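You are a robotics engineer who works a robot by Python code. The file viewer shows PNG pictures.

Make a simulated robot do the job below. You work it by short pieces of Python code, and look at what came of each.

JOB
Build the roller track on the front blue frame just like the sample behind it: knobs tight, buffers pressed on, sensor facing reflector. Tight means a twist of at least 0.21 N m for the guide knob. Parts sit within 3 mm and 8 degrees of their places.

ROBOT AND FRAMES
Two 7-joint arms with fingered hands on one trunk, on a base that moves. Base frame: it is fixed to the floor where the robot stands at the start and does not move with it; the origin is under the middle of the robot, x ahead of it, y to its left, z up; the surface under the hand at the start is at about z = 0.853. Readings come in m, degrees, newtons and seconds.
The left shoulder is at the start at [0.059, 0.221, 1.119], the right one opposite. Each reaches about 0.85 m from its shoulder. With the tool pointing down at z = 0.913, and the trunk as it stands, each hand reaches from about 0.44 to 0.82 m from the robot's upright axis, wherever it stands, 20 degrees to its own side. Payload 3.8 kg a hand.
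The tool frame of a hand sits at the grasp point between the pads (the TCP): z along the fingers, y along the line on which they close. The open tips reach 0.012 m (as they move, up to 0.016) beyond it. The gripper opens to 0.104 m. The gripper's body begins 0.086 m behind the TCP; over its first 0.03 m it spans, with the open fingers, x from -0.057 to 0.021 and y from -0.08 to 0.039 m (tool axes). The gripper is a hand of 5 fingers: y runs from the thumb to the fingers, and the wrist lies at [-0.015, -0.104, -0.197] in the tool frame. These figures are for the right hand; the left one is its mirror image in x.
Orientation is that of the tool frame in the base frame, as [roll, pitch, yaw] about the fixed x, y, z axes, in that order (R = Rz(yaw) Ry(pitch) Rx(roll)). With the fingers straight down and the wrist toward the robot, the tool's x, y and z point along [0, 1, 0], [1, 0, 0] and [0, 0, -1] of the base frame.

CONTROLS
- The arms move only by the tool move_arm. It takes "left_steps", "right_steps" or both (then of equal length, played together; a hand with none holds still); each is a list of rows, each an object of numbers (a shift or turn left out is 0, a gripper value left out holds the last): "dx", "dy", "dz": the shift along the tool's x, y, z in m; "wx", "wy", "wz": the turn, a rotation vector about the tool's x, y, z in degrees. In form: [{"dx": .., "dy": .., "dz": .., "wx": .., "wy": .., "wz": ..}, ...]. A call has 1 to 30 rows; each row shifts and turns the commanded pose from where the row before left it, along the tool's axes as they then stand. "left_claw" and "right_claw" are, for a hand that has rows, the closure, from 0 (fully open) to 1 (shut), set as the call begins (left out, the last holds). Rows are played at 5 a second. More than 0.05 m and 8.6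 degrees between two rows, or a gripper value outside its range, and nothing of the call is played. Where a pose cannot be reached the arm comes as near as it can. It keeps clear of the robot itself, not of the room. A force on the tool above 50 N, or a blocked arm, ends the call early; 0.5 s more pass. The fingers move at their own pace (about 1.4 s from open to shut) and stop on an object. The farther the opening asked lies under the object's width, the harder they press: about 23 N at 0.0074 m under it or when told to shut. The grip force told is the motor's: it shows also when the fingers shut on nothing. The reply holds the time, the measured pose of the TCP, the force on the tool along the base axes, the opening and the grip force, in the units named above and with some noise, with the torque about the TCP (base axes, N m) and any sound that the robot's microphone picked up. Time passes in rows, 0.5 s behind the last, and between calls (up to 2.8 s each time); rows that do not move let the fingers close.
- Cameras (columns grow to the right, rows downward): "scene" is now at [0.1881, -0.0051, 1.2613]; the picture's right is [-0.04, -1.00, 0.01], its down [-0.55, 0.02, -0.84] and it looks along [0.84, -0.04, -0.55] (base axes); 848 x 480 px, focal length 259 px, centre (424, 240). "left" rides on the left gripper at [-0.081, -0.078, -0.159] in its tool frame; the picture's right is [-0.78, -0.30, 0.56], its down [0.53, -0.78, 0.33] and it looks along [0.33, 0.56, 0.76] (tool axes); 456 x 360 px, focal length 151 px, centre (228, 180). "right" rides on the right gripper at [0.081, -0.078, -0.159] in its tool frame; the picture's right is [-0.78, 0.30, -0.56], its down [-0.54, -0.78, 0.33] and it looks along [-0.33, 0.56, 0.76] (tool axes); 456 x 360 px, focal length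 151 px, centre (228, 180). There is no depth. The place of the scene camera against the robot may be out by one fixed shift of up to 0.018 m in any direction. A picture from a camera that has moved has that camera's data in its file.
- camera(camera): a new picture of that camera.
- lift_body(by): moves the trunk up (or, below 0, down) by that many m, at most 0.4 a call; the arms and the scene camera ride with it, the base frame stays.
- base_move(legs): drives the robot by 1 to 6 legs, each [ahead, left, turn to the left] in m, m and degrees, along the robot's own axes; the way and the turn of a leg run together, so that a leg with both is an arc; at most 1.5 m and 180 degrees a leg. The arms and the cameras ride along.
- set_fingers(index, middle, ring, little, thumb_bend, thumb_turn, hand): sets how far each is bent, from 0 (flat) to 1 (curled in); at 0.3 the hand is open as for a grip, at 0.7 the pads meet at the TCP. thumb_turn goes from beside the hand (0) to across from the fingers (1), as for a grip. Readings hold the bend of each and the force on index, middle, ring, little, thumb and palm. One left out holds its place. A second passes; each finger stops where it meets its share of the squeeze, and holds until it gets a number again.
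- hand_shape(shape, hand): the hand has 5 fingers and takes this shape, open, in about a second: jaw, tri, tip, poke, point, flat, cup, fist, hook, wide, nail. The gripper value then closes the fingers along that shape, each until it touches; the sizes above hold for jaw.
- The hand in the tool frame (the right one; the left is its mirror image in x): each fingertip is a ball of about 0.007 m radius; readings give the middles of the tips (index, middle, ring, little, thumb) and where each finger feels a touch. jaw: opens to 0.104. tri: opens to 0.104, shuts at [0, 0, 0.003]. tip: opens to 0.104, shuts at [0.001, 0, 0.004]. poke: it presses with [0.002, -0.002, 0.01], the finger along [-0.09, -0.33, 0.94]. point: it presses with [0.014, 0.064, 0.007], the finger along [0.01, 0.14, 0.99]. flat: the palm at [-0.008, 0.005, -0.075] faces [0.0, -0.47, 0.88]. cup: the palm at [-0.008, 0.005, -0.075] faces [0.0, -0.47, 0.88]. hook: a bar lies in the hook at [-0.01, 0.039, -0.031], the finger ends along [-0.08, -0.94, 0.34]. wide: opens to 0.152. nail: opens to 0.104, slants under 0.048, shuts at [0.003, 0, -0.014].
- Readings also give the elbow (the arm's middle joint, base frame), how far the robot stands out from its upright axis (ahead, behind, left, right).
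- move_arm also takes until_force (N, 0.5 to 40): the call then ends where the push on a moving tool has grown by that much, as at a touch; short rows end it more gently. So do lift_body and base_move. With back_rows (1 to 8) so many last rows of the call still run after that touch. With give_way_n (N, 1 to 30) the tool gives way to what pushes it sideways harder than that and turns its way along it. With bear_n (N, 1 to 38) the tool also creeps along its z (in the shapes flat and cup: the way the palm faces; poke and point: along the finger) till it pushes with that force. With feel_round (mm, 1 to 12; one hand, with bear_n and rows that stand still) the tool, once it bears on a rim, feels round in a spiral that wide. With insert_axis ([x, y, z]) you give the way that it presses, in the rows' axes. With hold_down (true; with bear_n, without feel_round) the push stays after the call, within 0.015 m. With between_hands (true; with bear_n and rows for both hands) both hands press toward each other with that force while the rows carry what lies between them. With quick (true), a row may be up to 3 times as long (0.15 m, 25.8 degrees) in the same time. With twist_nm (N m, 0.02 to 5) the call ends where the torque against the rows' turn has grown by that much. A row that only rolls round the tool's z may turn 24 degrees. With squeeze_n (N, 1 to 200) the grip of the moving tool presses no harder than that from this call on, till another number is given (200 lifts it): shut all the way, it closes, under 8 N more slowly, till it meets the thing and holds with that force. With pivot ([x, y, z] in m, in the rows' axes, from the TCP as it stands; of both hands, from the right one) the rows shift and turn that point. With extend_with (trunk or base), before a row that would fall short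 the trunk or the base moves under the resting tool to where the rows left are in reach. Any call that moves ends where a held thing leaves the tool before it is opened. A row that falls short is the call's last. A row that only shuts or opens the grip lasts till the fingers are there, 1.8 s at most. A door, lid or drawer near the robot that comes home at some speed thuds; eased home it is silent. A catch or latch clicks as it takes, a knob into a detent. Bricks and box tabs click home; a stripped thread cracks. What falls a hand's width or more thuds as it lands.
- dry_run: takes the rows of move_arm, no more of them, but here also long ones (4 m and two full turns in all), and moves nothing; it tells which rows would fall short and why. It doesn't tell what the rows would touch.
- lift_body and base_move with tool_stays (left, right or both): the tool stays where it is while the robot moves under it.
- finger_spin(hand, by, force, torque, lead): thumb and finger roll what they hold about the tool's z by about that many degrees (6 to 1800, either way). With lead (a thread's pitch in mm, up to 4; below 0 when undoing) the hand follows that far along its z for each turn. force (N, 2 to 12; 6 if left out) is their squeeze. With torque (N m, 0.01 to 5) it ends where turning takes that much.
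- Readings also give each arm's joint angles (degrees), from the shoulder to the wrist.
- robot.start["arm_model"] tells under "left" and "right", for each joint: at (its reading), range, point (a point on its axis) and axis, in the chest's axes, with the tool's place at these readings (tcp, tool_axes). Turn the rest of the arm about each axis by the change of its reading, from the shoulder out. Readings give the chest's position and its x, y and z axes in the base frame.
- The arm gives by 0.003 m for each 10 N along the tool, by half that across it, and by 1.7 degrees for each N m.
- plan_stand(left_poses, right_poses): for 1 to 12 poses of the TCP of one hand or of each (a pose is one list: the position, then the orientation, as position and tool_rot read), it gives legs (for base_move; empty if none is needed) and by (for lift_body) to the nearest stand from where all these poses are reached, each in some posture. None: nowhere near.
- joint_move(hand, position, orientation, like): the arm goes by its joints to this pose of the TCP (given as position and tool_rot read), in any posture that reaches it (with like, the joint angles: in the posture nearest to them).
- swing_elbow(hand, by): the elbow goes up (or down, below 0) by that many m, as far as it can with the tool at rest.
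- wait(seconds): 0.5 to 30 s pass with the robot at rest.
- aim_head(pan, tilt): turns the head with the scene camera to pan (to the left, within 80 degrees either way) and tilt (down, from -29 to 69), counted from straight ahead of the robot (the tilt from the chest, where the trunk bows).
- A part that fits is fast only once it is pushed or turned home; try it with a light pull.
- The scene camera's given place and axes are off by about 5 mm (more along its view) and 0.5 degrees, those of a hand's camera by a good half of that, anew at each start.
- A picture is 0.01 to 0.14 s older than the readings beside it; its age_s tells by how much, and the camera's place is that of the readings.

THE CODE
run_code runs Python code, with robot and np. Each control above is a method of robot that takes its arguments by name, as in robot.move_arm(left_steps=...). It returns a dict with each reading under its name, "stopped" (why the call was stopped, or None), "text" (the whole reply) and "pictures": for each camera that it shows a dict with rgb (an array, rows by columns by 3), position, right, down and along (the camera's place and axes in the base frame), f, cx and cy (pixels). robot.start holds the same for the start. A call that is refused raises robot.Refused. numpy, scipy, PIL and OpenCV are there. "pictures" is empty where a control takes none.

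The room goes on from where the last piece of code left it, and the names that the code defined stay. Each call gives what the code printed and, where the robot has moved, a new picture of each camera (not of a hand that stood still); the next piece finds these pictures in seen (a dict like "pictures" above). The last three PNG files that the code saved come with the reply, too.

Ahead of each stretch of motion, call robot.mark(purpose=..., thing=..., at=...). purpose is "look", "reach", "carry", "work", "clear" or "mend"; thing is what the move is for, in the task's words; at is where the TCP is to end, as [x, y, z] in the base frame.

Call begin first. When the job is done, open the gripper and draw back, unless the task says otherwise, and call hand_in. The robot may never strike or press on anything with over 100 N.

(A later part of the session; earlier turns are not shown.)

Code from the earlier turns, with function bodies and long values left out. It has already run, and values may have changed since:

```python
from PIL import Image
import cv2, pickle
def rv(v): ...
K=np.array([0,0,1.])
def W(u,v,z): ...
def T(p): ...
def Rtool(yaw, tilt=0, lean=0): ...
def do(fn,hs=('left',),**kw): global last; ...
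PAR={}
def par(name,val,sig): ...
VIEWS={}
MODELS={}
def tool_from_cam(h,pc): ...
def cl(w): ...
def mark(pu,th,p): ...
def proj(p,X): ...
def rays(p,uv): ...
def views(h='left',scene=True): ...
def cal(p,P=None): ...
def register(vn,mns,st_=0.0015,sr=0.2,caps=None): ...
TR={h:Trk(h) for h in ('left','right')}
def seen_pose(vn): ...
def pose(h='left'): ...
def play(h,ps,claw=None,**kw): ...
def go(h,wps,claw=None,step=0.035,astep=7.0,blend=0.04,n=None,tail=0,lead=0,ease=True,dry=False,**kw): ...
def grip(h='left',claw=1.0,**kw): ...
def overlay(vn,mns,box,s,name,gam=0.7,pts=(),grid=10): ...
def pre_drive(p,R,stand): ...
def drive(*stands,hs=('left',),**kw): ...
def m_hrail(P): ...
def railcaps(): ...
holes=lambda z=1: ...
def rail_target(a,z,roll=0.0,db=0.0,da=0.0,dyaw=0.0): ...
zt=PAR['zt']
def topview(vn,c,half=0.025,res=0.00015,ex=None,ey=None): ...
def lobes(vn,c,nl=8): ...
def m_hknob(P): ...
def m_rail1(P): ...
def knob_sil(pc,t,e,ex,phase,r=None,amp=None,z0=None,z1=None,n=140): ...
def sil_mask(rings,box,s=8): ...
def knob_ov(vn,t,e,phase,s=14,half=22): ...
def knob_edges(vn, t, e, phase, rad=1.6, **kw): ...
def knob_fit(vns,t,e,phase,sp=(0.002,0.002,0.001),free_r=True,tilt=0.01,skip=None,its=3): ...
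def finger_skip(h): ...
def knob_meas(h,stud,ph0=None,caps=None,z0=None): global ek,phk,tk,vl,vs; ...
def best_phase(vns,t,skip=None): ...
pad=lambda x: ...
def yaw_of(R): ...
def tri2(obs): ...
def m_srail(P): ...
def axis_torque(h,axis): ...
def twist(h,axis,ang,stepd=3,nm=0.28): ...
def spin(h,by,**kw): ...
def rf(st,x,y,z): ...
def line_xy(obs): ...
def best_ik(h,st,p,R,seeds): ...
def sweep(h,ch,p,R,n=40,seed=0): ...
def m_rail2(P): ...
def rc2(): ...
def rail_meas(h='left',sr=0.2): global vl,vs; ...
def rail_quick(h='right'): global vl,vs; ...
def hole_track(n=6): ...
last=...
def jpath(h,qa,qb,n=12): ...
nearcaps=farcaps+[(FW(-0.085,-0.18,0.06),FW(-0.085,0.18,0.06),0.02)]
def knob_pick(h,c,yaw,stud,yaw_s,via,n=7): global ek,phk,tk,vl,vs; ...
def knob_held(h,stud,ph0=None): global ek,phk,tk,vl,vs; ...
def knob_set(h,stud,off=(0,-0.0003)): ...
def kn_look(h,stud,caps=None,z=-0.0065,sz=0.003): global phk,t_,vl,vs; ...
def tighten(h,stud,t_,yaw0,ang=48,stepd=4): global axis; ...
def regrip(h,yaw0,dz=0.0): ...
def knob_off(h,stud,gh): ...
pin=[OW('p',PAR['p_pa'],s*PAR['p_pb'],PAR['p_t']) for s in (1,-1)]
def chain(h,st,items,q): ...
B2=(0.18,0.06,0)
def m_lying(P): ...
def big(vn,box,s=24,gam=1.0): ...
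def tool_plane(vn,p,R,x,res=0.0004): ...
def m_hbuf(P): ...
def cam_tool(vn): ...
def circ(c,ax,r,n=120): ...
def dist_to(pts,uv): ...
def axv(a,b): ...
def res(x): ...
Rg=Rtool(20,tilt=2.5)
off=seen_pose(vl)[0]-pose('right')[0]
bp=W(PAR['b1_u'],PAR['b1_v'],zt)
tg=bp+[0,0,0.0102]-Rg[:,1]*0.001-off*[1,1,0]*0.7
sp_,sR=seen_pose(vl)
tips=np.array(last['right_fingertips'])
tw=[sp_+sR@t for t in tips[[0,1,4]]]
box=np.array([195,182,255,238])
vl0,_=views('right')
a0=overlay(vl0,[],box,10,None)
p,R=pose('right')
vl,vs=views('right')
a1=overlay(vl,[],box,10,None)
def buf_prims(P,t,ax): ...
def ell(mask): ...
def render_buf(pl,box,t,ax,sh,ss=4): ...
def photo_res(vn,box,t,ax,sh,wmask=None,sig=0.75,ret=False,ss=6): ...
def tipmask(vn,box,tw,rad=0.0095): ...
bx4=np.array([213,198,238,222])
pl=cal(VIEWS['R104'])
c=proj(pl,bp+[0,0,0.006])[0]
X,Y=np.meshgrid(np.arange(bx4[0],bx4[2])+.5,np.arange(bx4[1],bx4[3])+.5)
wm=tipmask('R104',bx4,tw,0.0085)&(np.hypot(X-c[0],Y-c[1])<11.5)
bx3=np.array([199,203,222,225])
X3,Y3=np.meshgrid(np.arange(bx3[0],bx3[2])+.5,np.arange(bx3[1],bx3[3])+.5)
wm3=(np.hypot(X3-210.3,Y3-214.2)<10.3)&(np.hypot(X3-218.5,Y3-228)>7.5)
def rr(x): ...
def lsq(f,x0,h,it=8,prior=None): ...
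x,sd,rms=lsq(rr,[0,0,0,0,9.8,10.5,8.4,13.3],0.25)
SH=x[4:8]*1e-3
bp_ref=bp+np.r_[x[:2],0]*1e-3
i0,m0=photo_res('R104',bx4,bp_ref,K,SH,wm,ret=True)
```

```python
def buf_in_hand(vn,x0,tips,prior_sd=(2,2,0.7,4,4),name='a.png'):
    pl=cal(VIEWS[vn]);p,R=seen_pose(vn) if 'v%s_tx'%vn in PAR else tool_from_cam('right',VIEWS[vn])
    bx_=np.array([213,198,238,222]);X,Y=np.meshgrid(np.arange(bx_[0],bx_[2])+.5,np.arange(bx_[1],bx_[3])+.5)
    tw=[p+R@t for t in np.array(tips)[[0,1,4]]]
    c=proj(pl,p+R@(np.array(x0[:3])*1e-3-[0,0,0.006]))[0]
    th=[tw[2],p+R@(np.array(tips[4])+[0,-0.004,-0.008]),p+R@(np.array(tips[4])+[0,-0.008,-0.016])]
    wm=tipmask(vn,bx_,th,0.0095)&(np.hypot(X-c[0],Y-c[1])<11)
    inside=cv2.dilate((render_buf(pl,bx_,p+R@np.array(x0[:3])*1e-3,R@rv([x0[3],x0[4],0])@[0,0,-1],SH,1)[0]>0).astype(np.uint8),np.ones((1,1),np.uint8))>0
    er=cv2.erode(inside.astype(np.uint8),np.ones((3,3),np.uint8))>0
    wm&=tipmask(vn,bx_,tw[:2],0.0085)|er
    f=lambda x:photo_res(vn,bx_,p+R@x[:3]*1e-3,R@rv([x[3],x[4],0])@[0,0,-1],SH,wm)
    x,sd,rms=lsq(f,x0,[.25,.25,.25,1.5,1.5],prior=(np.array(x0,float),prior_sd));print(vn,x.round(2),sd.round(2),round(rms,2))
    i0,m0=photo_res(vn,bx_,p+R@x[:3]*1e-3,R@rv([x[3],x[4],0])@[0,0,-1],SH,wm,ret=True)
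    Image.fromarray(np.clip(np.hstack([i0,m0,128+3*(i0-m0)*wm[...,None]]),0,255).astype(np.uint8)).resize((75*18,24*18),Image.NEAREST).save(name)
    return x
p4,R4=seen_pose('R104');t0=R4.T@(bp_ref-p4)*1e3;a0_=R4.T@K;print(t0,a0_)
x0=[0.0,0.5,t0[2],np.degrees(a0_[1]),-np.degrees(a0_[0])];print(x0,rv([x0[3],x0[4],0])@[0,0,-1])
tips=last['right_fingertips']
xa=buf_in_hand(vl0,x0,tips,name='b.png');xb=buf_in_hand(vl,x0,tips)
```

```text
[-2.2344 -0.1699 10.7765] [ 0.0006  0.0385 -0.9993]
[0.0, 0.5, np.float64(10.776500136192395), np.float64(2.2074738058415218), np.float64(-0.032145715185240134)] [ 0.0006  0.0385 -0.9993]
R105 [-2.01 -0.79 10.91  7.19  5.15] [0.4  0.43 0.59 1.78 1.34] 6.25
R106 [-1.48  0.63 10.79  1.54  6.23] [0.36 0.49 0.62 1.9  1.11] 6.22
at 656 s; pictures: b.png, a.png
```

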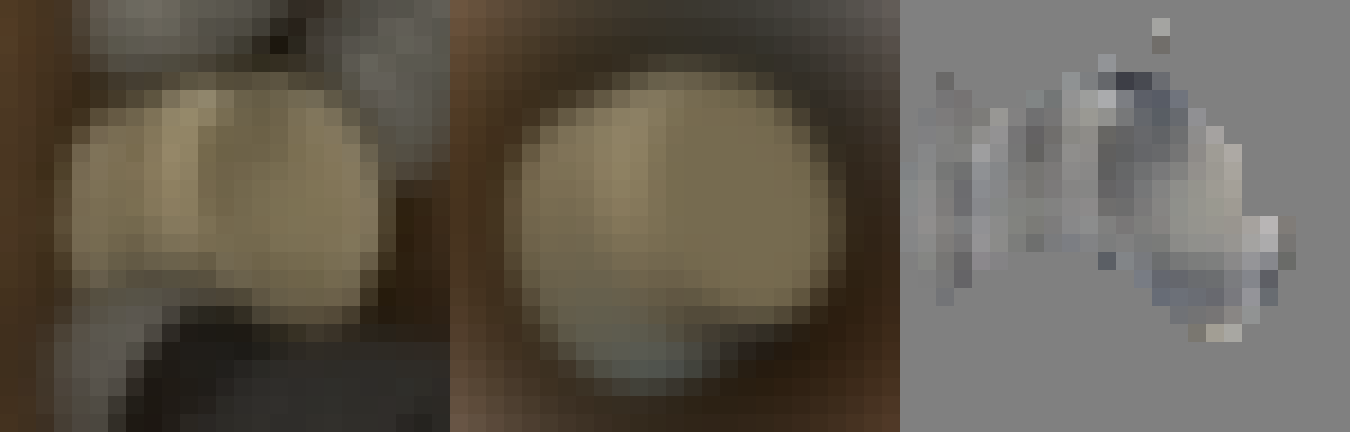

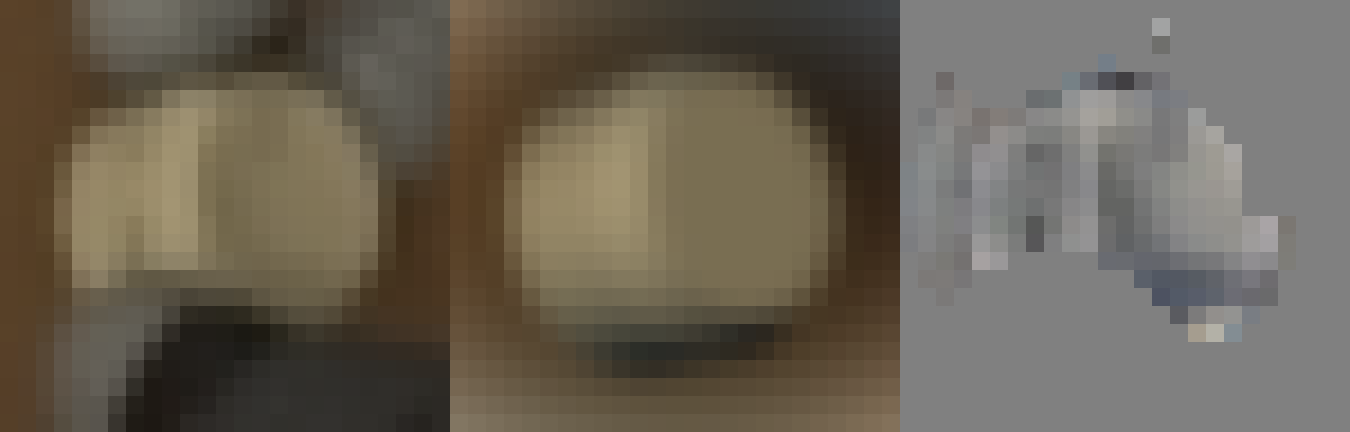

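```python
HB=np.array([-0.0018,0.0004,0.0108])
print(pin,B2)
pin1=W(0.6571,-0.404,0.8612);pin2=W(0.6665,-0.4834,0.8612)
Rpin=Rtool(-50,tilt=2.5)
pe=pin1+[0,0,0.075]-Rpin@HB
pp,RR=pre_drive(pe,Rpin,B2);print(T(pp))
q=chain('right',(-0.007,0.32,0),[('pre',pp,RR)],np.array(last['right_joint angles']))
chain('right',B2,[('above',pe,Rpin),('pin1',pin1-Rpin@HB,Rpin),('b2',W(0.8176,-0.5288,zt+0.0105),Rtool(-20,tilt=2.5)),('pin2',pin2-Rpin@HB,Rpin)],q)
mark('carry','buffer',pe)
p,R=pose('right')
go('right',[(p+[0,0,0.045],Rtool(5,tilt=2.5)),(pp,RR)],blend=0.03)
print(last['right_fingertips'],last['right_grip_width'],last['right_finger forces'])
do('aim_head',hs=(),pan=-32,tilt=42)
drive(B2,hs=('right',))
print(last['right_fingertips'],last['right_grip_width'],last['right_finger forces'])
vl,vs=views('right')
```

```text
[array([ 0.7053, -0.3123,  0.8612]), array([ 0.7253, -0.3897,  0.8612])] (0.18, 0.06, 0)
[ 0.4723 -0.1417  0.947 ]
    r pre [ 75.  89. -62. 117.  53. -85.  79.] 0.0 27 elbow [ 0.09 -0.19  1.12]
    r above [ 74.  90. -61. 118.  53. -85.  79.] 0.0 26 elbow [ 0.27 -0.45  1.12]
    r pin1 [ 66.  89. -65. 117.  45. -76.  86.] 0.0 27 elbow [ 0.27 -0.45  1.11]
    r b2 [ 75.  62. -60.  52.  70. -50.  10.] 0.0 50 elbow [ 0.39 -0.41  1.07]
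    r pin2 [ 63.  92. -63. 105.  50. -66.  75.] 0.0 39 elbow [ 0.26 -0.45  1.12]
t 658.7 stopped: None
right uvz [ 0.4717 -0.141   0.9471] rpy [177.3, 0.0, 47.8] F [0.3, 0.1, 0.2] Tq [0.01, -0.04, -0.01] w 0.012 g 9.9 ff [4.7, 5.8, 0.0, 0.1, 9.4, 0.0]
   q [72.1, 89.6, -57.8, 117.6, 53.0, -85.2, 78.3] elbow [ 0.084 -0.19   1.119]
   extra {'right_touch': [[0.0055, 0.0083, 0.0038], [-0.0064, 0.0102, 0.0051], None, None, [0.0004, -0.0092, 0.0026]], "right joints allow a turn about the tool's z of": [40.0, -220.0]}
   trk [ 0.4723 -0.1416  0.947 ] innov [-0.   0.3 -0. ] [-0.15 -0.13  0.  ]
[[0.0095, 0.0106, 0.0044], [-0.0094, 0.0139, 0.0037], [-0.0246, -0.0038, -0.0664], [-0.0368, -0.0059, -0.07], [0.0, -0.0149, 0.0027]] 0.012 [4.7, 5.8, 0.0, 0.1, 9.4, 0.0]
t 659.9 stopped: None
   extra {'right_touch': [[0.0058, 0.008, 0.004], [-0.007, 0.0096, 0.004], None, None, [-0.0002, -0.0092, 0.003]]}
t 662.6 stopped: None
right uvz [ 0.6585 -0.4008  0.9472] rpy [177.3, 0.1, 47.8] F [0.8, 0.2, -0.4] Tq [-0.02, -0.02, -0.02] w 0.0131 g 10.1 ff [5.7, 6.9, 0.1, 0.0, 10.2, 0.1]
   q [72.0, 89.6, -57.8, 117.6, 52.9, -85.2, 78.2] elbow [ 0.267 -0.451  1.116]
   extra {'right_touch': [[0.0046, 0.0068, 0.0031], [-0.0071, 0.009, 0.0036], None, None, [-0.0012, -0.0095, 0.0035]]}
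   stand [0.182 0.061 0.   ] -0.1 out [0.518, 0.388, 0.643, 0.577]
[[0.0089, 0.0109, 0.0027], [-0.0094, 0.0139, 0.0037], [-0.0246, -0.0038, -0.0664], [-0.0368, -0.0059, -0.07], [0.0, -0.0149, 0.0027]] 0.0131 [5.7, 6.9, 0.1, 0.0, 10.2, 0.1]
at 663 s; pictures: scene, right, left
```

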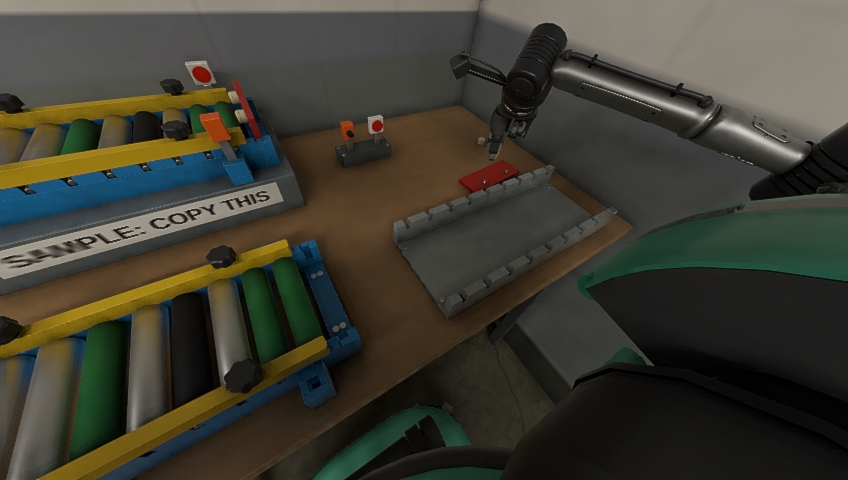

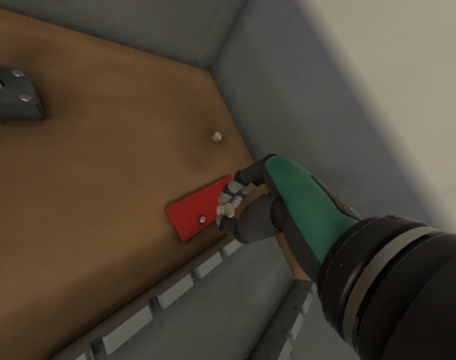

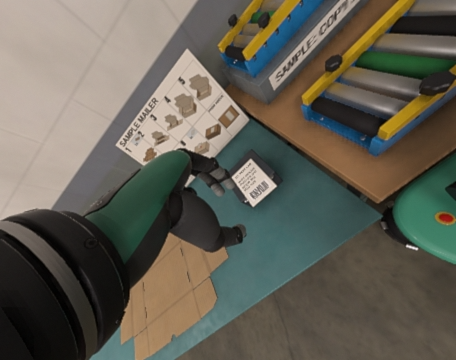

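```python
print(MODELS['plate'][0](PAR)); print([ (k,round(PAR[k],4)) for k in PAR if k.startswith('p_')])
register(vl,['rackN','holder','plate'],st_=0.003,sr=0.3)
print(T(seen_pose(vl)[0]),T(pose('right')[0]))
overlay(vl,['plate'],np.array([160,170,260,250]),10,'b.png',pts=[pin1+[0,0,0.0083]])
xb=buf_in_hand(vl,[-1.7,0.3,10.8,2.5,3],last['right_fingertips'])
overlay(vl,[],box,10,'c.png')
```

```text
[('box', array([[ 0.9683, -0.2499,  0.    ],
       [ 0.2499,  0.9683,  0.    ],
       [ 0.    ,  0.    ,  1.    ]]), array([ 0.7302, -0.3472,  0.8534]), array([-0.0297, -0.0819,  0.    ]), array([0.0297, 0.0819, 0.0078])), ('cyl', array([ 0.7253, -0.3897,  0.8612]), array([ 0.7253, -0.3897,  0.8695]), np.float64(0.004415505803738592)), ('cyl', array([ 0.7053, -0.3123,  0.8612]), array([ 0.7053, -0.3123,  0.8695]), np.float64(0.004415505803738592))]
[('p_u', np.float64(0.6771)), ('p_v', np.float64(-0.4419)), ('p_yaw', np.float64(6.771)), ('p_l', np.float64(0.0819)), ('p_w', np.float64(0.0297)), ('p_t', np.float64(0.0078)), ('p_pb', np.float64(0.04)), ('p_pa', np.float64(-0.0154)), ('p_ph', np.float64(0.0083)), ('p_pr', np.float64(0.0044))]
R107/rackN n517 0.23; R107/holder n124 0.36; R107/plate n144 0.22;
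vR107_tx -0.0017(0.0005), vR107_rx 0.0679(0.1616), vR107_ty -0.0002(0.0006), vR107_ry -0.4802(0.1020), vR107_tz -0.0025(0.0002), vR107_rz 0.0223(0.0468)
[ 0.6578 -0.4009  0.9451] [ 0.6584 -0.401   0.9473]
R107 [-3.79  0.37 10.3  -3.42 -7.51] [0.48 0.66 0.61 2.65 1.75] 7.28
at 663 s; pictures: b.png, a.png, c.png
```

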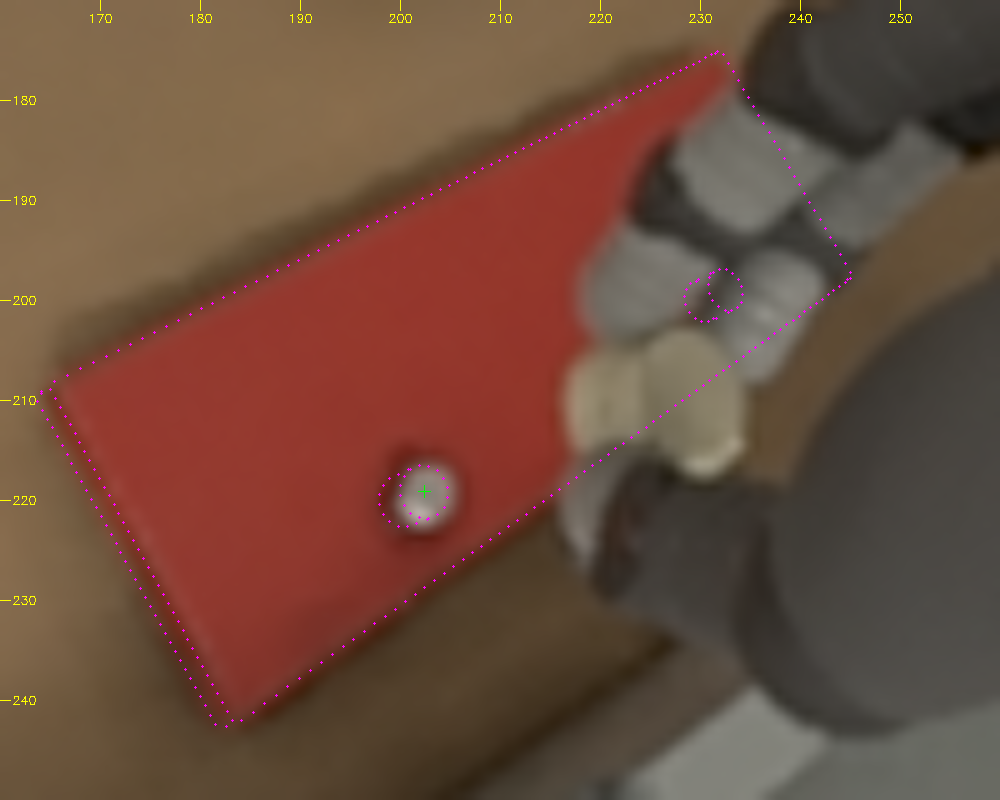

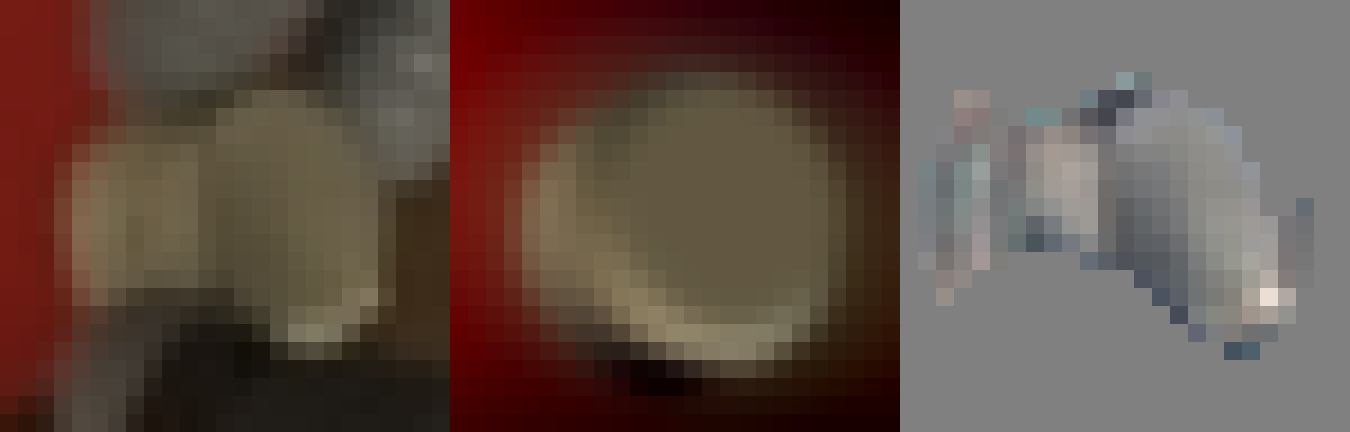

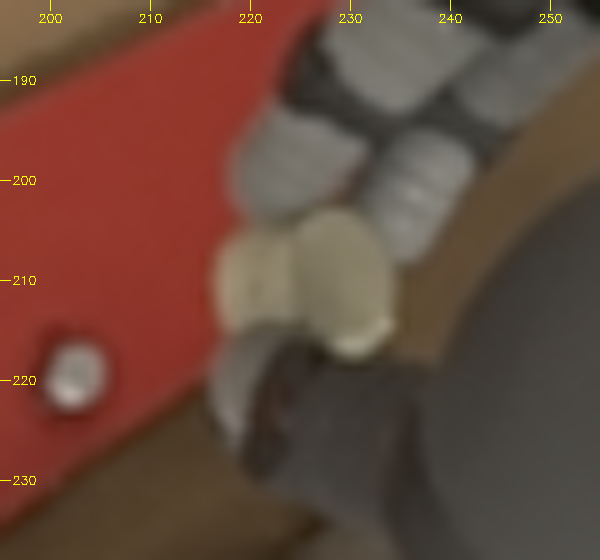

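```python
HB=np.array([-0.0026,-0.0004,0.0108])
off=seen_pose(vl)[0]-pose('right')[0];print(off)
tg=pin1-Rpin@HB-off*0.7
mark('carry','buffer',tg)
go('right',[(tg+[0,0,0.036],Rpin)],step=0.02)
print(last['right_fingertips'],last['right_grip_width'],last['right_finger forces'])
vprev=vl
vl,vs=views('right')
register(vl,['rackN','holder','plate'],st_=0.003,sr=0.3)
sp_,sR=seen_pose(vl)
print(T(sp_),T(pose('right')[0]),'hole-pin (uv mm)',((T(sp_+sR@HB)-T(pin1))*1000).round(1))
overlay(vl,['plate'],np.array([195,190,245,235]),20,'b.png',pts=[pin1+[0,0,0.0083],sp_+sR@HB])
ps=cal(VIEWS[vs]); c=proj(ps,pin1)[0];box2=np.array([c[0]-30,c[1]-35,c[0]+40,c[1]+20]).astype(int)
overlay(vs,['plate'],box2,14,'c.png',pts=[pin1+[0,0,0.0083],sp_+sR@HB])
```

```text
[-0.0007  0.     -0.0022]
t 663.5 stopped: None
right uvz [ 0.6595 -0.4027  0.9075] rpy [177.3, 0.1, 47.8] F [-0.4, 0.8, 0.0] Tq [-0.01, 0.0, 0.0] w 0.0139 g 9.7 ff [5.9, 7.2, 0.0, 0.0, 10.2, 0.0]
   q [68.1, 89.4, -60.6, 117.2, 49.3, -80.5, 81.7] elbow [ 0.271 -0.455  1.115]
   extra {'right_touch': [[0.0052, 0.007, 0.004], [-0.0052, 0.0103, 0.0031], None, None, [-0.0006, -0.0099, 0.0028]], "right joints allow a turn about the tool's z of": [110.0, -220.0]}
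   trk [ 0.6596 -0.4021  0.9085] innov [ 0.1  0.5 -2.6] [-0.22 -0.05  0.1 ]
[[0.008, 0.0116, 0.0027], [-0.0075, 0.0138, 0.0043], [-0.0246, -0.0038, -0.0664], [-0.0368, -0.0059, -0.07], [0.0, -0.0149, 0.0027]] 0.0139 [5.9, 7.2, 0.0, 0.0, 10.2, 0.0]
R108/rackN n440 0.27; R108/holder n109 0.43; R108/plate n144 0.16;
vR108_tx -0.0009(0.0005), vR108_rx -0.1020(0.1459), vR108_ty 0.0005(0.0005), vR108_ry -0.3143(0.1316), vR108_tz -0.0003(0.0003), vR108_rz 0.1703(0.0460)
[ 0.6601 -0.4007  0.9065] [ 0.6596 -0.4021  0.9085] hole-pin (uv mm) [ 1.1  1.5 34.5]
at 663 s; pictures: scene, right, b.png, c.png
```

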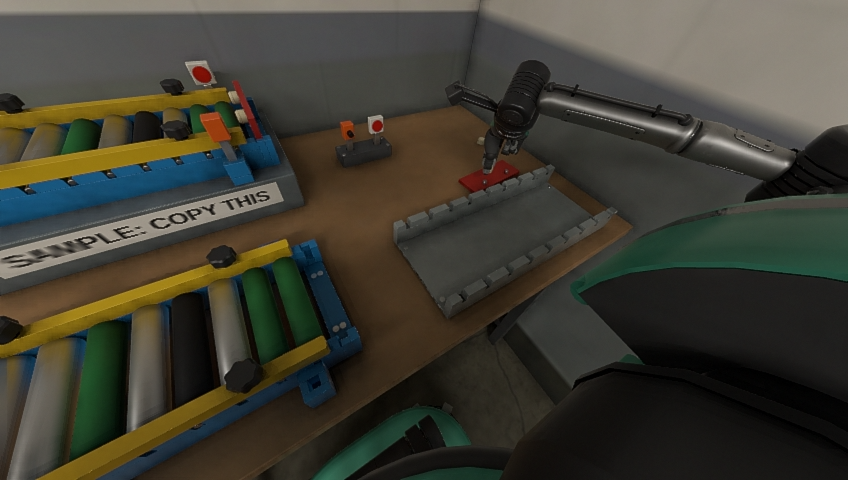

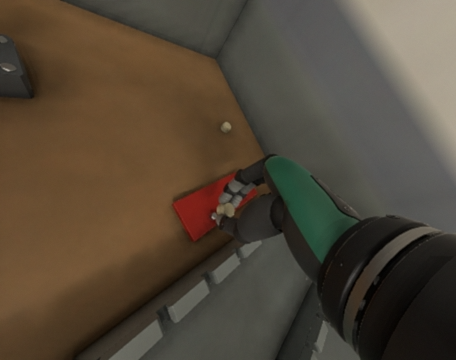

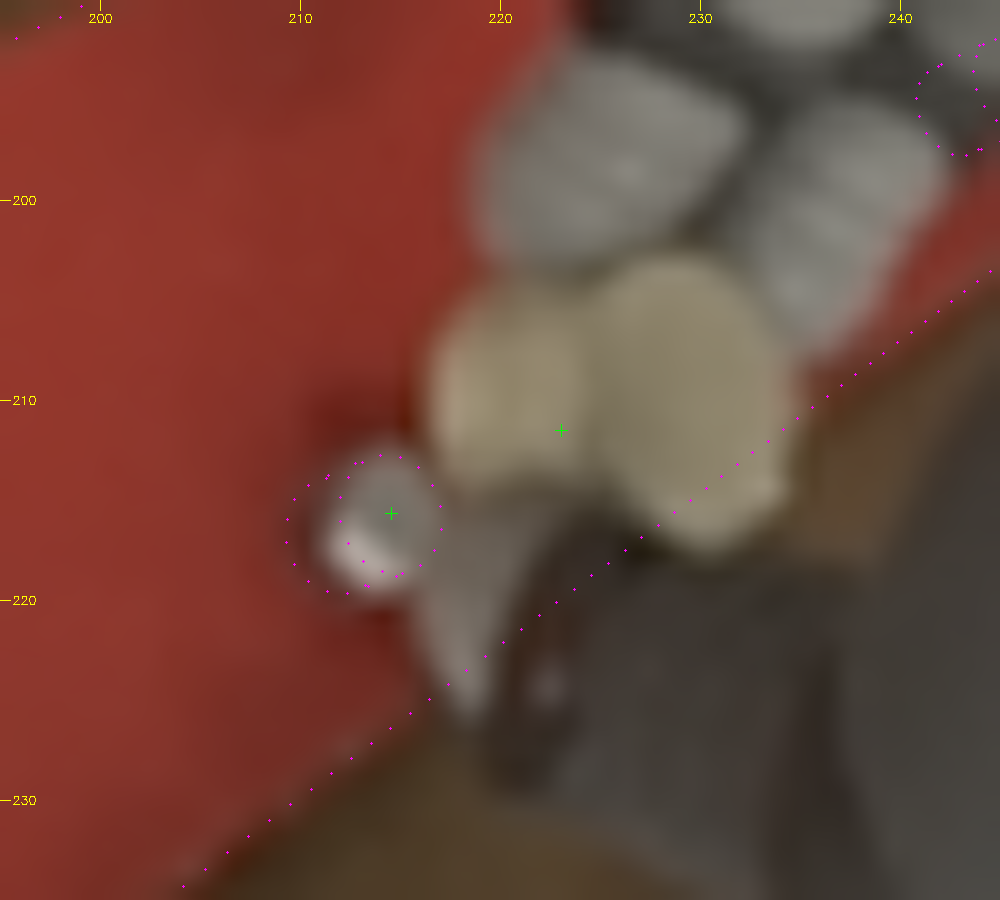

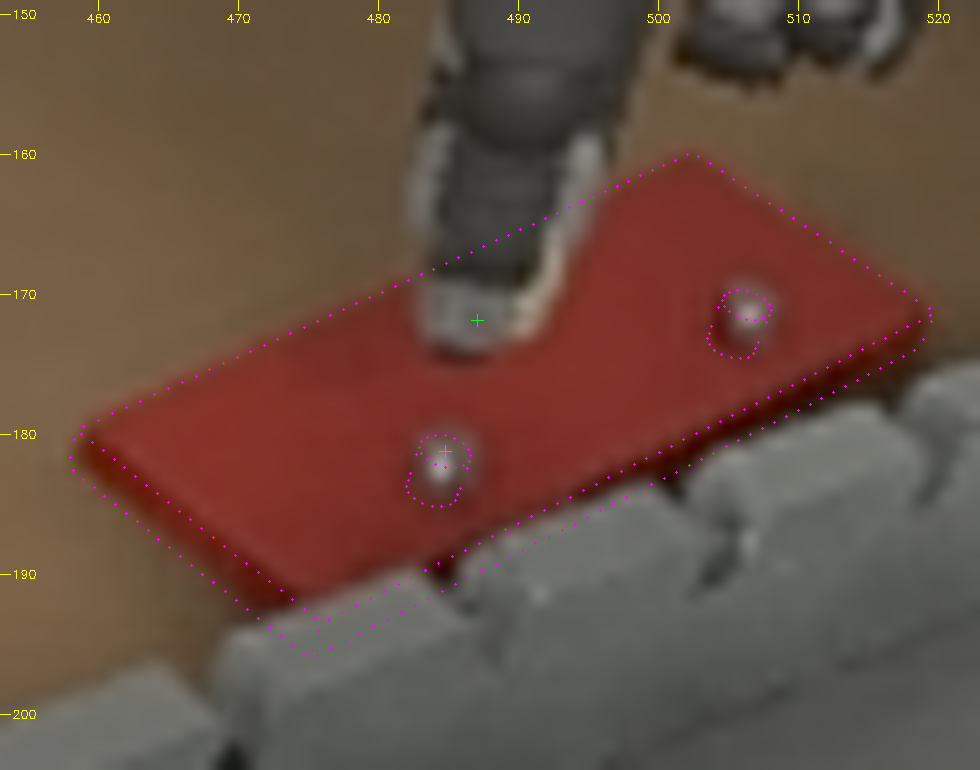

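```python
HB=np.array([-0.0023,-0.0001,0.0108])
off=sp_-pose('right')[0]
tg=pin1-Rpin@HB-off
mark('carry','buffer',tg)
go('right',[(tg+[0,0,0.012],Rpin)],step=0.012)
r=go('right',[(tg-[0,0,0.001],Rpin)],step=0.0025,until_force=3,ease=False,tail=1)
print(last['right_fingertips'],last['right_grip_width'],last['right_finger forces'])
vl,vs=views('right')
register(vl,['rackN','holder','plate'],st_=0.003,sr=0.3)
sp_,sR=seen_pose(vl)
print(T(sp_),T(pose('right')[0]),'hole-pin (uv mm)',((T(sp_+sR@HB)-T(pin1))*1000).round(1))
overlay(vl,[],np.array([195,190,245,235]),20,'b.png',pts=[pin1+[0,0,0.0083],sp_+sR@HB])
overlay(vs,[],box2,14,'c.png',pts=[pin1+[0,0,0.0083],sp_+sR@HB])
```

```text
t 664.2 stopped: None
right uvz [ 0.6584 -0.4034  0.8871] rpy [177.3, 0.1, 47.8] F [0.2, -0.2, 1.1] Tq [0.0, -0.02, -0.03] w 0.0126 g 9.5 ff [5.2, 7.2, 0.1, 0.1, 9.7, 0.0]
   q [66.0, 89.6, -62.1, 117.0, 47.3, -77.9, 83.6] elbow [ 0.272 -0.451  1.112]
   extra {'right_touch': [[0.0047, 0.0079, 0.0039], [-0.0055, 0.0098, 0.0039], None, None, [-0.0011, -0.01, 0.0032]], "right joints allow a turn about the tool's z of": [110.0, -220.0]}
   trk [ 0.6582 -0.4036  0.8861] innov [0.4 0.2 0.3] [-0.22 -0.05  0.1 ]
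t 665.8 stopped: None
right uvz [ 0.6585 -0.404   0.8738] rpy [177.3, 0.1, 47.8] F [-0.6, -0.3, 0.5] Tq [-0.01, 0.02, 0.0] w 0.0127 g 10.0 ff [5.1, 7.4, 0.0, 0.1, 9.7, 0.0]
   q [64.7, 89.2, -63.0, 116.8, 45.9, -76.5, 85.0] elbow [ 0.273 -0.453  1.11 ]
   extra {'right_touch': [[0.0048, 0.0087, 0.0044], [-0.0057, 0.0108, 0.003], None, None, [-0.0011, -0.0098, 0.003]], "right joints allow a turn about the tool's z of": [110.0, -220.0]}
   trk [ 0.6581 -0.4037  0.8732] innov [-0.1 -0.2  0.9] [-0.22 -0.05  0.1 ]
[[0.0076, 0.0106, 0.0049], [-0.0075, 0.0138, 0.0043], [-0.0246, -0.0038, -0.0664], [-0.0368, -0.0059, -0.07], [0.0, -0.0149, 0.0027]] 0.0127 [5.1, 7.4, 0.0, 0.1, 9.7, 0.0]
R109/rackN n345 0.22; R109/holder n25 0.24; R109/plate n125 0.17;
vR109_tx 0.0016(0.0006), vR109_rx 0.0659(0.1515), vR109_ty 0.0012(0.0004), vR109_ry 0.2172(0.1505), vR109_tz -0.0008(0.0003), vR109_rz -0.1430(0.0682)
[ 0.6584 -0.4024  0.8731] [ 0.6581 -0.4037  0.8732] hole-pin (uv mm) [-0.3 -0.2  1.1]
at 666 s; pictures: scene, right, b.png, c.png
```

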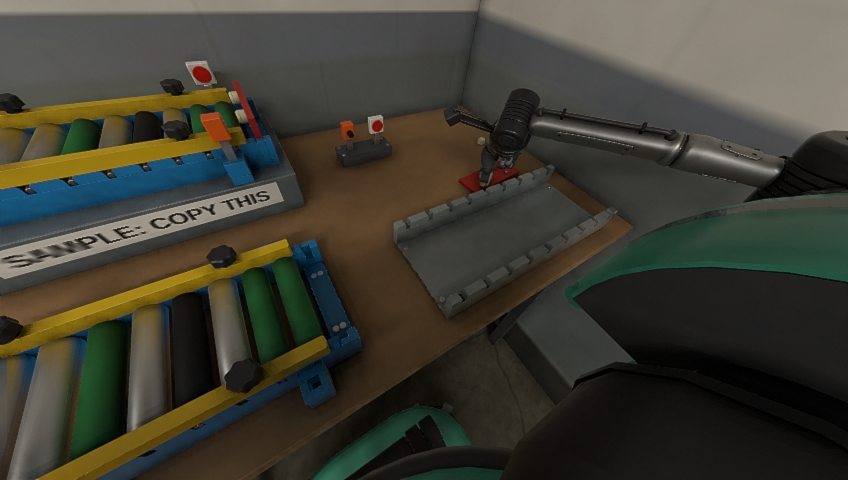

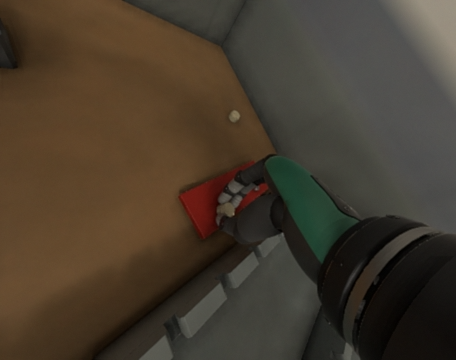

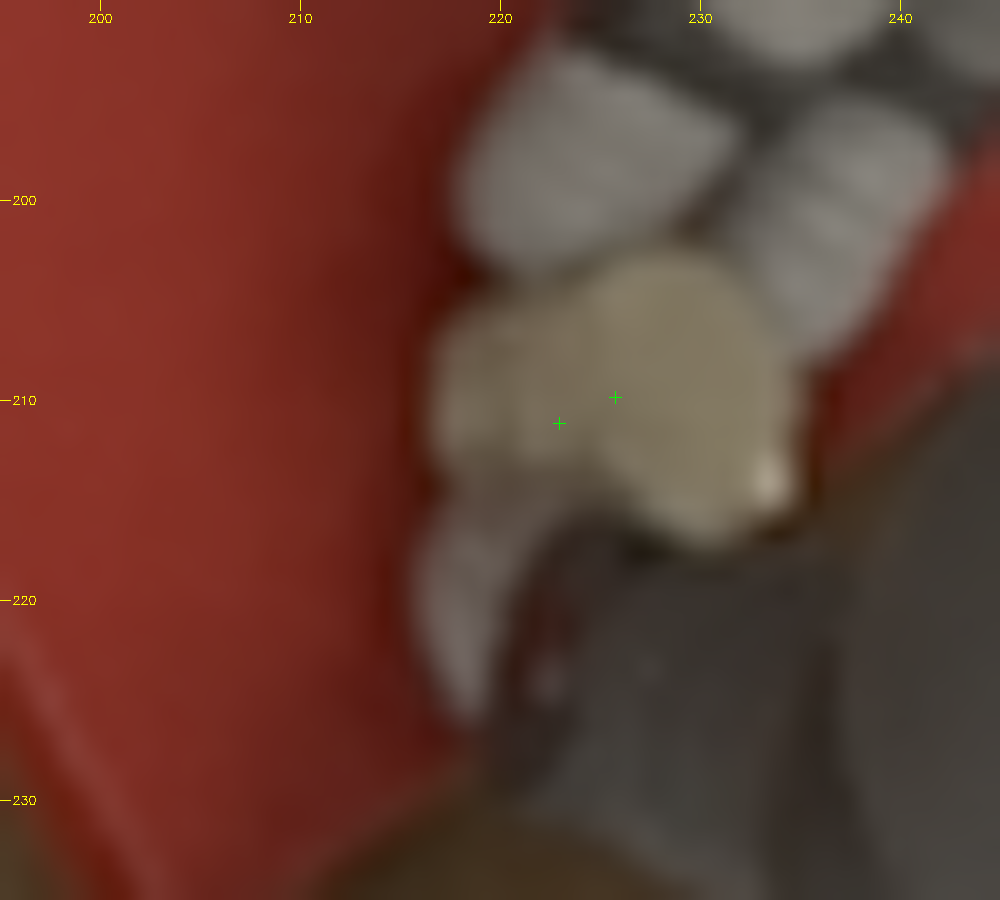

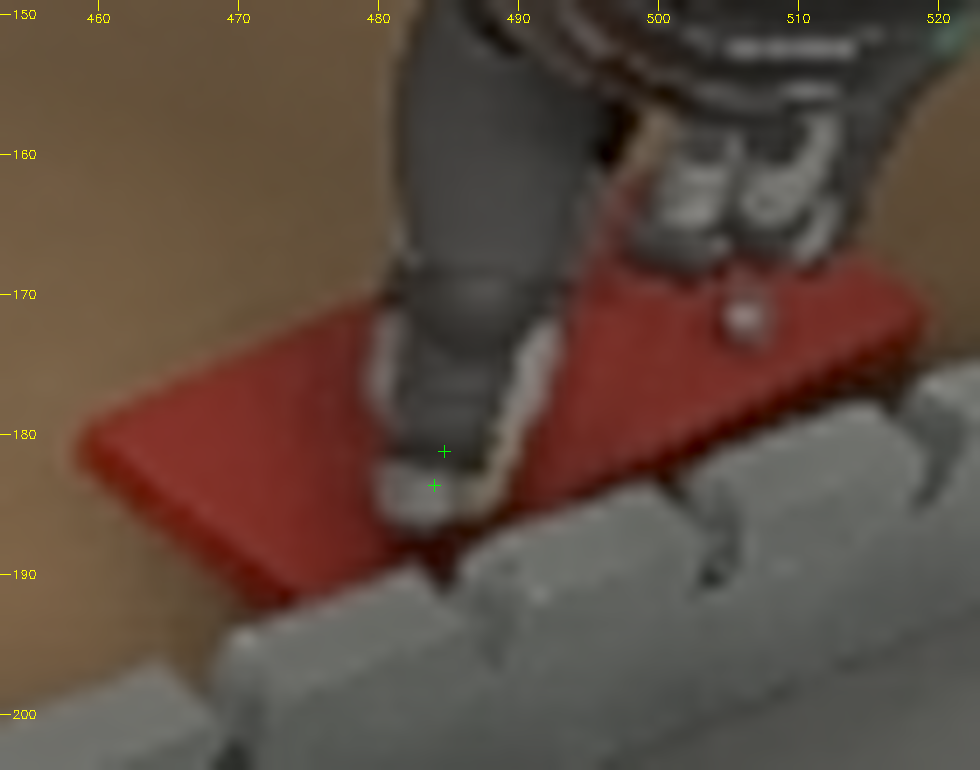

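```python
p,R=pose('right')
mark('work','buffer',p-[0,0,0.002])
r=go('right',[(p-[0,0,0.005],R)],step=0.001,until_force=7,ease=False,tail=2)
print(last['text'])
vl,vs=views('right')
register(vl,['rackN','holder','plate'],st_=0.003,sr=0.3)
sp_,sR=seen_pose(vl)
print(T(sp_),T(pose('right')[0]),'hole-pin (uv mm)',((T(sp_+sR@HB)-T(pin1))*1000).round(1))
overlay(vl,[],np.array([195,190,245,235]),20,'b.png',pts=[pin1+[0,0,0.0083],sp_+sR@HB])
```

```text
t 667.6 stopped: None
right uvz [ 0.6575 -0.403   0.8734] rpy [177.2, 0.0, 47.8] F [0.6, -0.8, 6.6] Tq [0.04, 0.05, 0.04] w 0.0135 g 9.6 ff [5.4, 7.3, 0.0, 0.0, 15.0, 0.0]
   q [64.5, 89.2, -63.1, 116.6, 45.7, -76.2, 85.2] elbow [ 0.273 -0.453  1.11 ]
   extra {'left_mean force': [0.42, -0.28, -0.15], 'right_mean force': [0.27, -0.42, 5.77], 'right_touch': [[0.0047, 0.0082, 0.0031], [-0.0056, 0.0095, 0.0026], None, None, [0.0017, -0.0123, 0.0046]], "right joints allow a turn about the tool's z of": [110.0, -220.0]}
   trk [ 0.6581 -0.4037  0.8684] innov [-0.6  0.1  4.1] [-0.18 -0.17  0.08]
clock: 667.6
left_position: [0.3656, 0.6767, 1.0614]
left_tool_rot: [179.4, 0.1, 86.5]
left_force: [0.7, 0.8, 0.8]
left_mean force: [0.42, -0.28, -0.15]
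left_ft_torque: [-0.03, -0.01, 0.0]
left_grip_width: 0.0456
left_grasp_force: 0.0
left_shape: tri
left_bend: [0.52, 0.53, 0.95, 0.96, 0.52, 1.0]
left_finger forces: [0.0, 0.0, 0.1, 0.0, 0.1, 0.1]
left_fingertips: [[-0.0086, 0.0296, 0.0042], [0.0079, 0.0305, 0.0041], [0.0253, -0.0059, -0.0555], [0.0372, -0.0085, -0.0619], [0.0005, -0.0309, 0.0027]]
left_joint angles: [140.7, 122.5, -84.5, 107.7, 97.5, -100.4, -22.5]
left_elbow: [0.065, 0.559, 1.0335]
right_position: [0.7056, -0.3113, 0.8734]
right_tool_rot: [177.2, 0.0, 47.8]
right_force: [0.6, -0.8, 6.6]
right_mean force: [0.27, -0.42, 5.77]
right_ft_torque: [0.04, 0.05, 0.04]
right_grip_width: 0.0135
right_grasp_force: 9.6
right_shape: tri
right_bend: [0.67, 0.65, 1.0, 1.0, 0.64, 1.0]
right_finger forces: [5.4, 7.3, 0.0, 0.0, 15.0, 0.0]
right_fingertips: [[0.0076, 0.0106, 0.0049], [-0.0075, 0.0138, 0.0043], [-0.0246, -0.0038, -0.0664], [-0.0368, -0.0059, -0.07], [0.0, -0.0149, 0.0027]]
right_touch: [[0.0047, 0.0082, 0.0031], [-0.0056, 0.0095, 0.0026], -, -, [0.0017, -0.0123, 0.0046]]
right_joint angles: [64.5, 89.2, -63.1, 116.6, 45.7, -76.2, 85.2]
right_elbow: [0.3307, -0.412, 1.1095]
right joints allow a turn about the tool's z of: [110.0, -220.0]
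trunk travel left (down, up): [-0.197, 0.259]
robot x, y, heading: [0.1723, 0.0848, 7.6]
stands out: [0.518, 0.388, 0.643, 0.576]
chest position: [0.1906, 0.0896, 1.123]
chest axes: [[0.9758, 0.1313, -0.1751], [-0.1334, 0.9911, -0.0005], [0.1735, 0.0239, 0.9845]]
head pan, tilt: [-32.0, 42.0]
R110/rackN n350 0.24; R110/holder n24 0.23; R110/plate n139 0.15;
vR110_tx 0.0013(0.0006), vR110_rx 0.0013(0.1495), vR110_ty 0.0016(0.0004), vR110_ry 0.1467(0.1512), vR110_tz 0.0008(0.0003), vR110_rz -0.2056(0.0676)
[ 0.6582 -0.4026  0.872 ] [ 0.6581 -0.4037  0.8684] hole-pin (uv mm) [-0.4 -0.4  0. ]
at 668 s; pictures: scene, b.png
```

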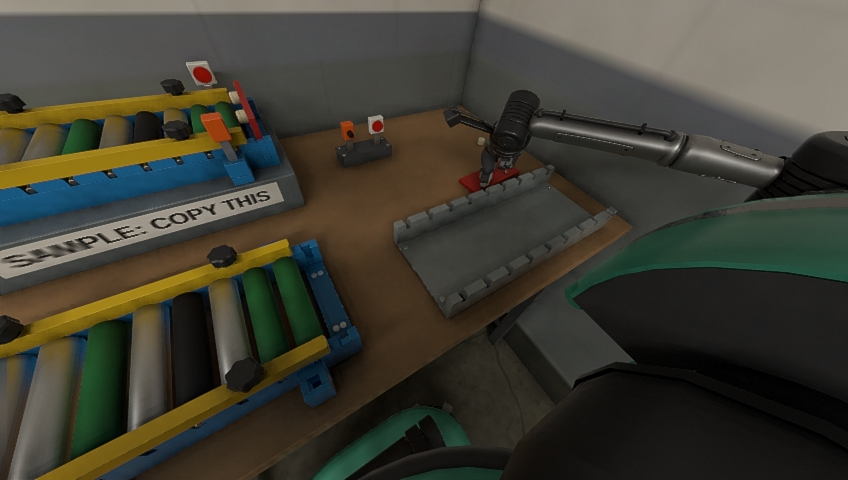

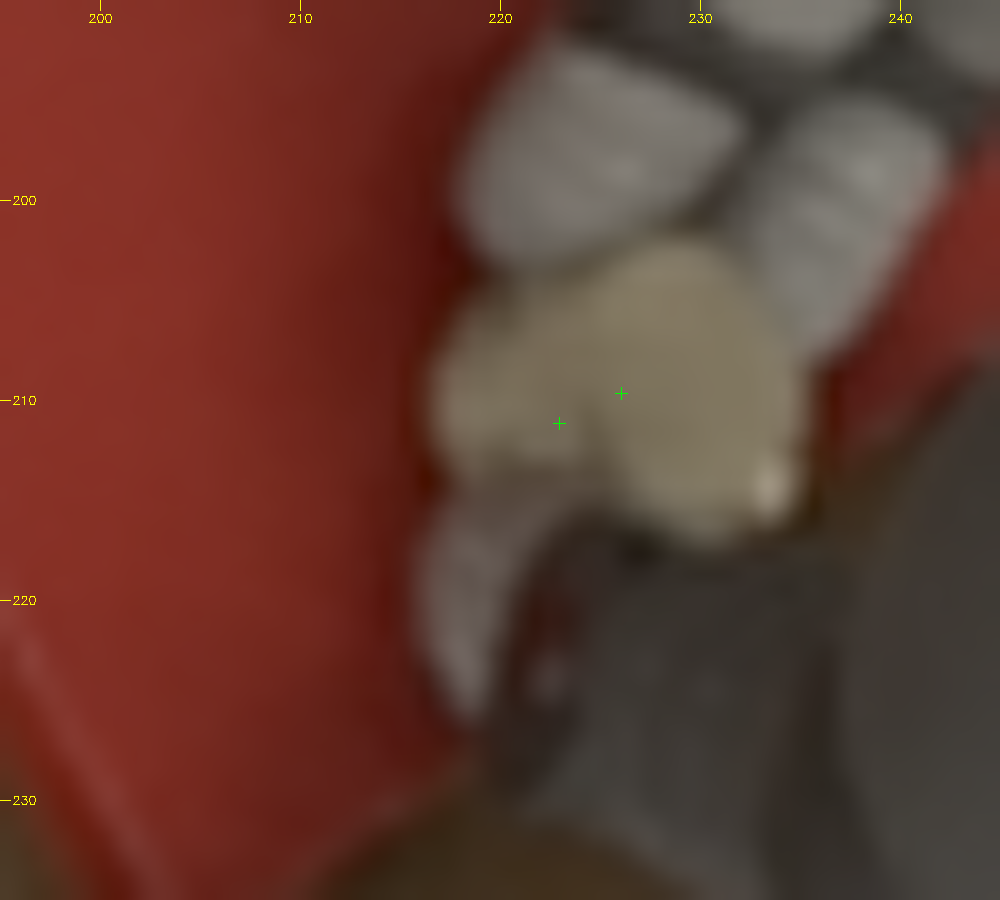

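```python
TR['right'].reset()
p,R=pose('right')
ptop=pin1-off*[1,1,0]+[0,0,0.0135+0.0108+0.001]
mark('work','buffer',ptop)
grip('right',cl(0.028))
go('right',[(p+[0,0,0.016],R),(ptop+[0,0,0.009],Rpin)],step=0.012,blend=0.006)
grip('right',1.0,squeeze_n=10)
vl,vs=views('right')
register(vl,['rackN','holder','plate'],st_=0.003,sr=0.3)
sp_,sR=seen_pose(vl)
tips=np.array(last['right_fingertips']);tw=[sp_+sR@t for t in tips[[0,1,4]]]
print([((T(t)-T(pin1))*1000).round(1) for t in tw])
overlay(vl,[buf_prims(PAR,pin1,K)],np.array([195,190,245,235]),20,'b.png')
overlay(vs,[buf_prims(PAR,pin1,K)],box2,14,'c.png')
```

```text
t 670.0 stopped: None
right uvz [ 0.6575 -0.4029  0.8738] rpy [177.3, 0.1, 47.8] F [-0.8, -0.8, 1.1] Tq [0.02, 0.0, 0.02] w 0.0311 g 0.0 ff [0.0, 0.0, 0.0, 0.0, 1.3, 0.0]
   q [64.6, 89.2, -63.0, 116.7, 45.9, -76.4, 85.0] elbow [ 0.273 -0.453  1.11 ]
   extra {'left_mean force': [-0.12, -0.06, -0.12], 'right_mean force': [0.1, 0.0, 1.5], 'right_touch': [None, None, None, None, [0.0036, -0.0276, 0.0121]], "right joints allow a turn about the tool's z of": [110.0, -220.0]}
   trk [ 0.6575 -0.4034  0.8727] innov [ 0.  -0.1 -0. ] [ 0.01  0.14 -0.02]
   tips [[0.0088, 0.021, 0.0038], [-0.0083, 0.0208, 0.0037], [-0.0256, -0.0072, -0.057], [-0.0371, -0.0078, -0.0642], [0.0, -0.0232, 0.0029]]
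t 670.9 stopped: None
right uvz [ 0.6564 -0.4052  0.891 ] rpy [177.9, -0.2, 47.8] F [0.8, -0.1, 0.5] Tq [-0.01, 0.02, 0.04] w 0.0266 g 0.1 ff [0.0, 0.1, 0.1, 0.0, 0.0, 0.1]
   q [65.9, 90.3, -61.2, 117.0, 48.8, -77.7, 82.8] elbow [ 0.267 -0.451  1.115]
   extra {"right joints allow a turn about the tool's z of": [110.0, -220.0]}
   trk [ 0.6566 -0.4055  0.8935] innov [-0.  -0.1 -4.6] [0.43 0.1  0.1 ]
t 672.4 stopped: None
right uvz [ 0.6567 -0.4049  0.891 ] rpy [177.9, -0.2, 47.8] F [0.0, 0.4, 0.0] Tq [0.01, 0.03, -0.01] w 0.0 g 9.7 ff [0.0, 0.0, 0.0, 0.0, 0.1, 0.1]
   q [65.9, 90.3, -61.2, 117.0, 48.8, -77.7, 82.8] elbow [ 0.267 -0.451  1.115]
   extra {'left_mean force': [0.13, -0.13, 0.18], 'right_mean force': [-0.13, -0.16, -0.11], "right joints allow a turn about the tool's z of": [110.0, -220.0]}
   trk [ 0.6566 -0.4054  0.8927] innov [ 0.2  0.3 -2.6] [0.26 0.07 0.05]
   tips [[0.0091, 0.0023, 0.0048], [-0.009, 0.0056, 0.0042], [-0.025, -0.0073, -0.0576], [-0.0365, -0.0084, -0.0627], [-0.0002, -0.0023, 0.0028]]
R111/rackN n401 0.20; R111/holder n60 0.27; R111/plate n135 0.14;
vR111_tx 0.0003(0.0006), vR111_rx -0.0429(0.1456), vR111_ty 0.0013(0.0004), vR111_ry 0.0785(0.1463), vR111_tz -0.0002(0.0003), vR111_rz -0.0873(0.0487)
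[array([ 8.4,  3.8, 24.9]), array([ -3.4, -10.4,  25.6]), array([-1.7,  1.3, 26.7])]
at 672 s; pictures: scene, right, b.png, c.png
```

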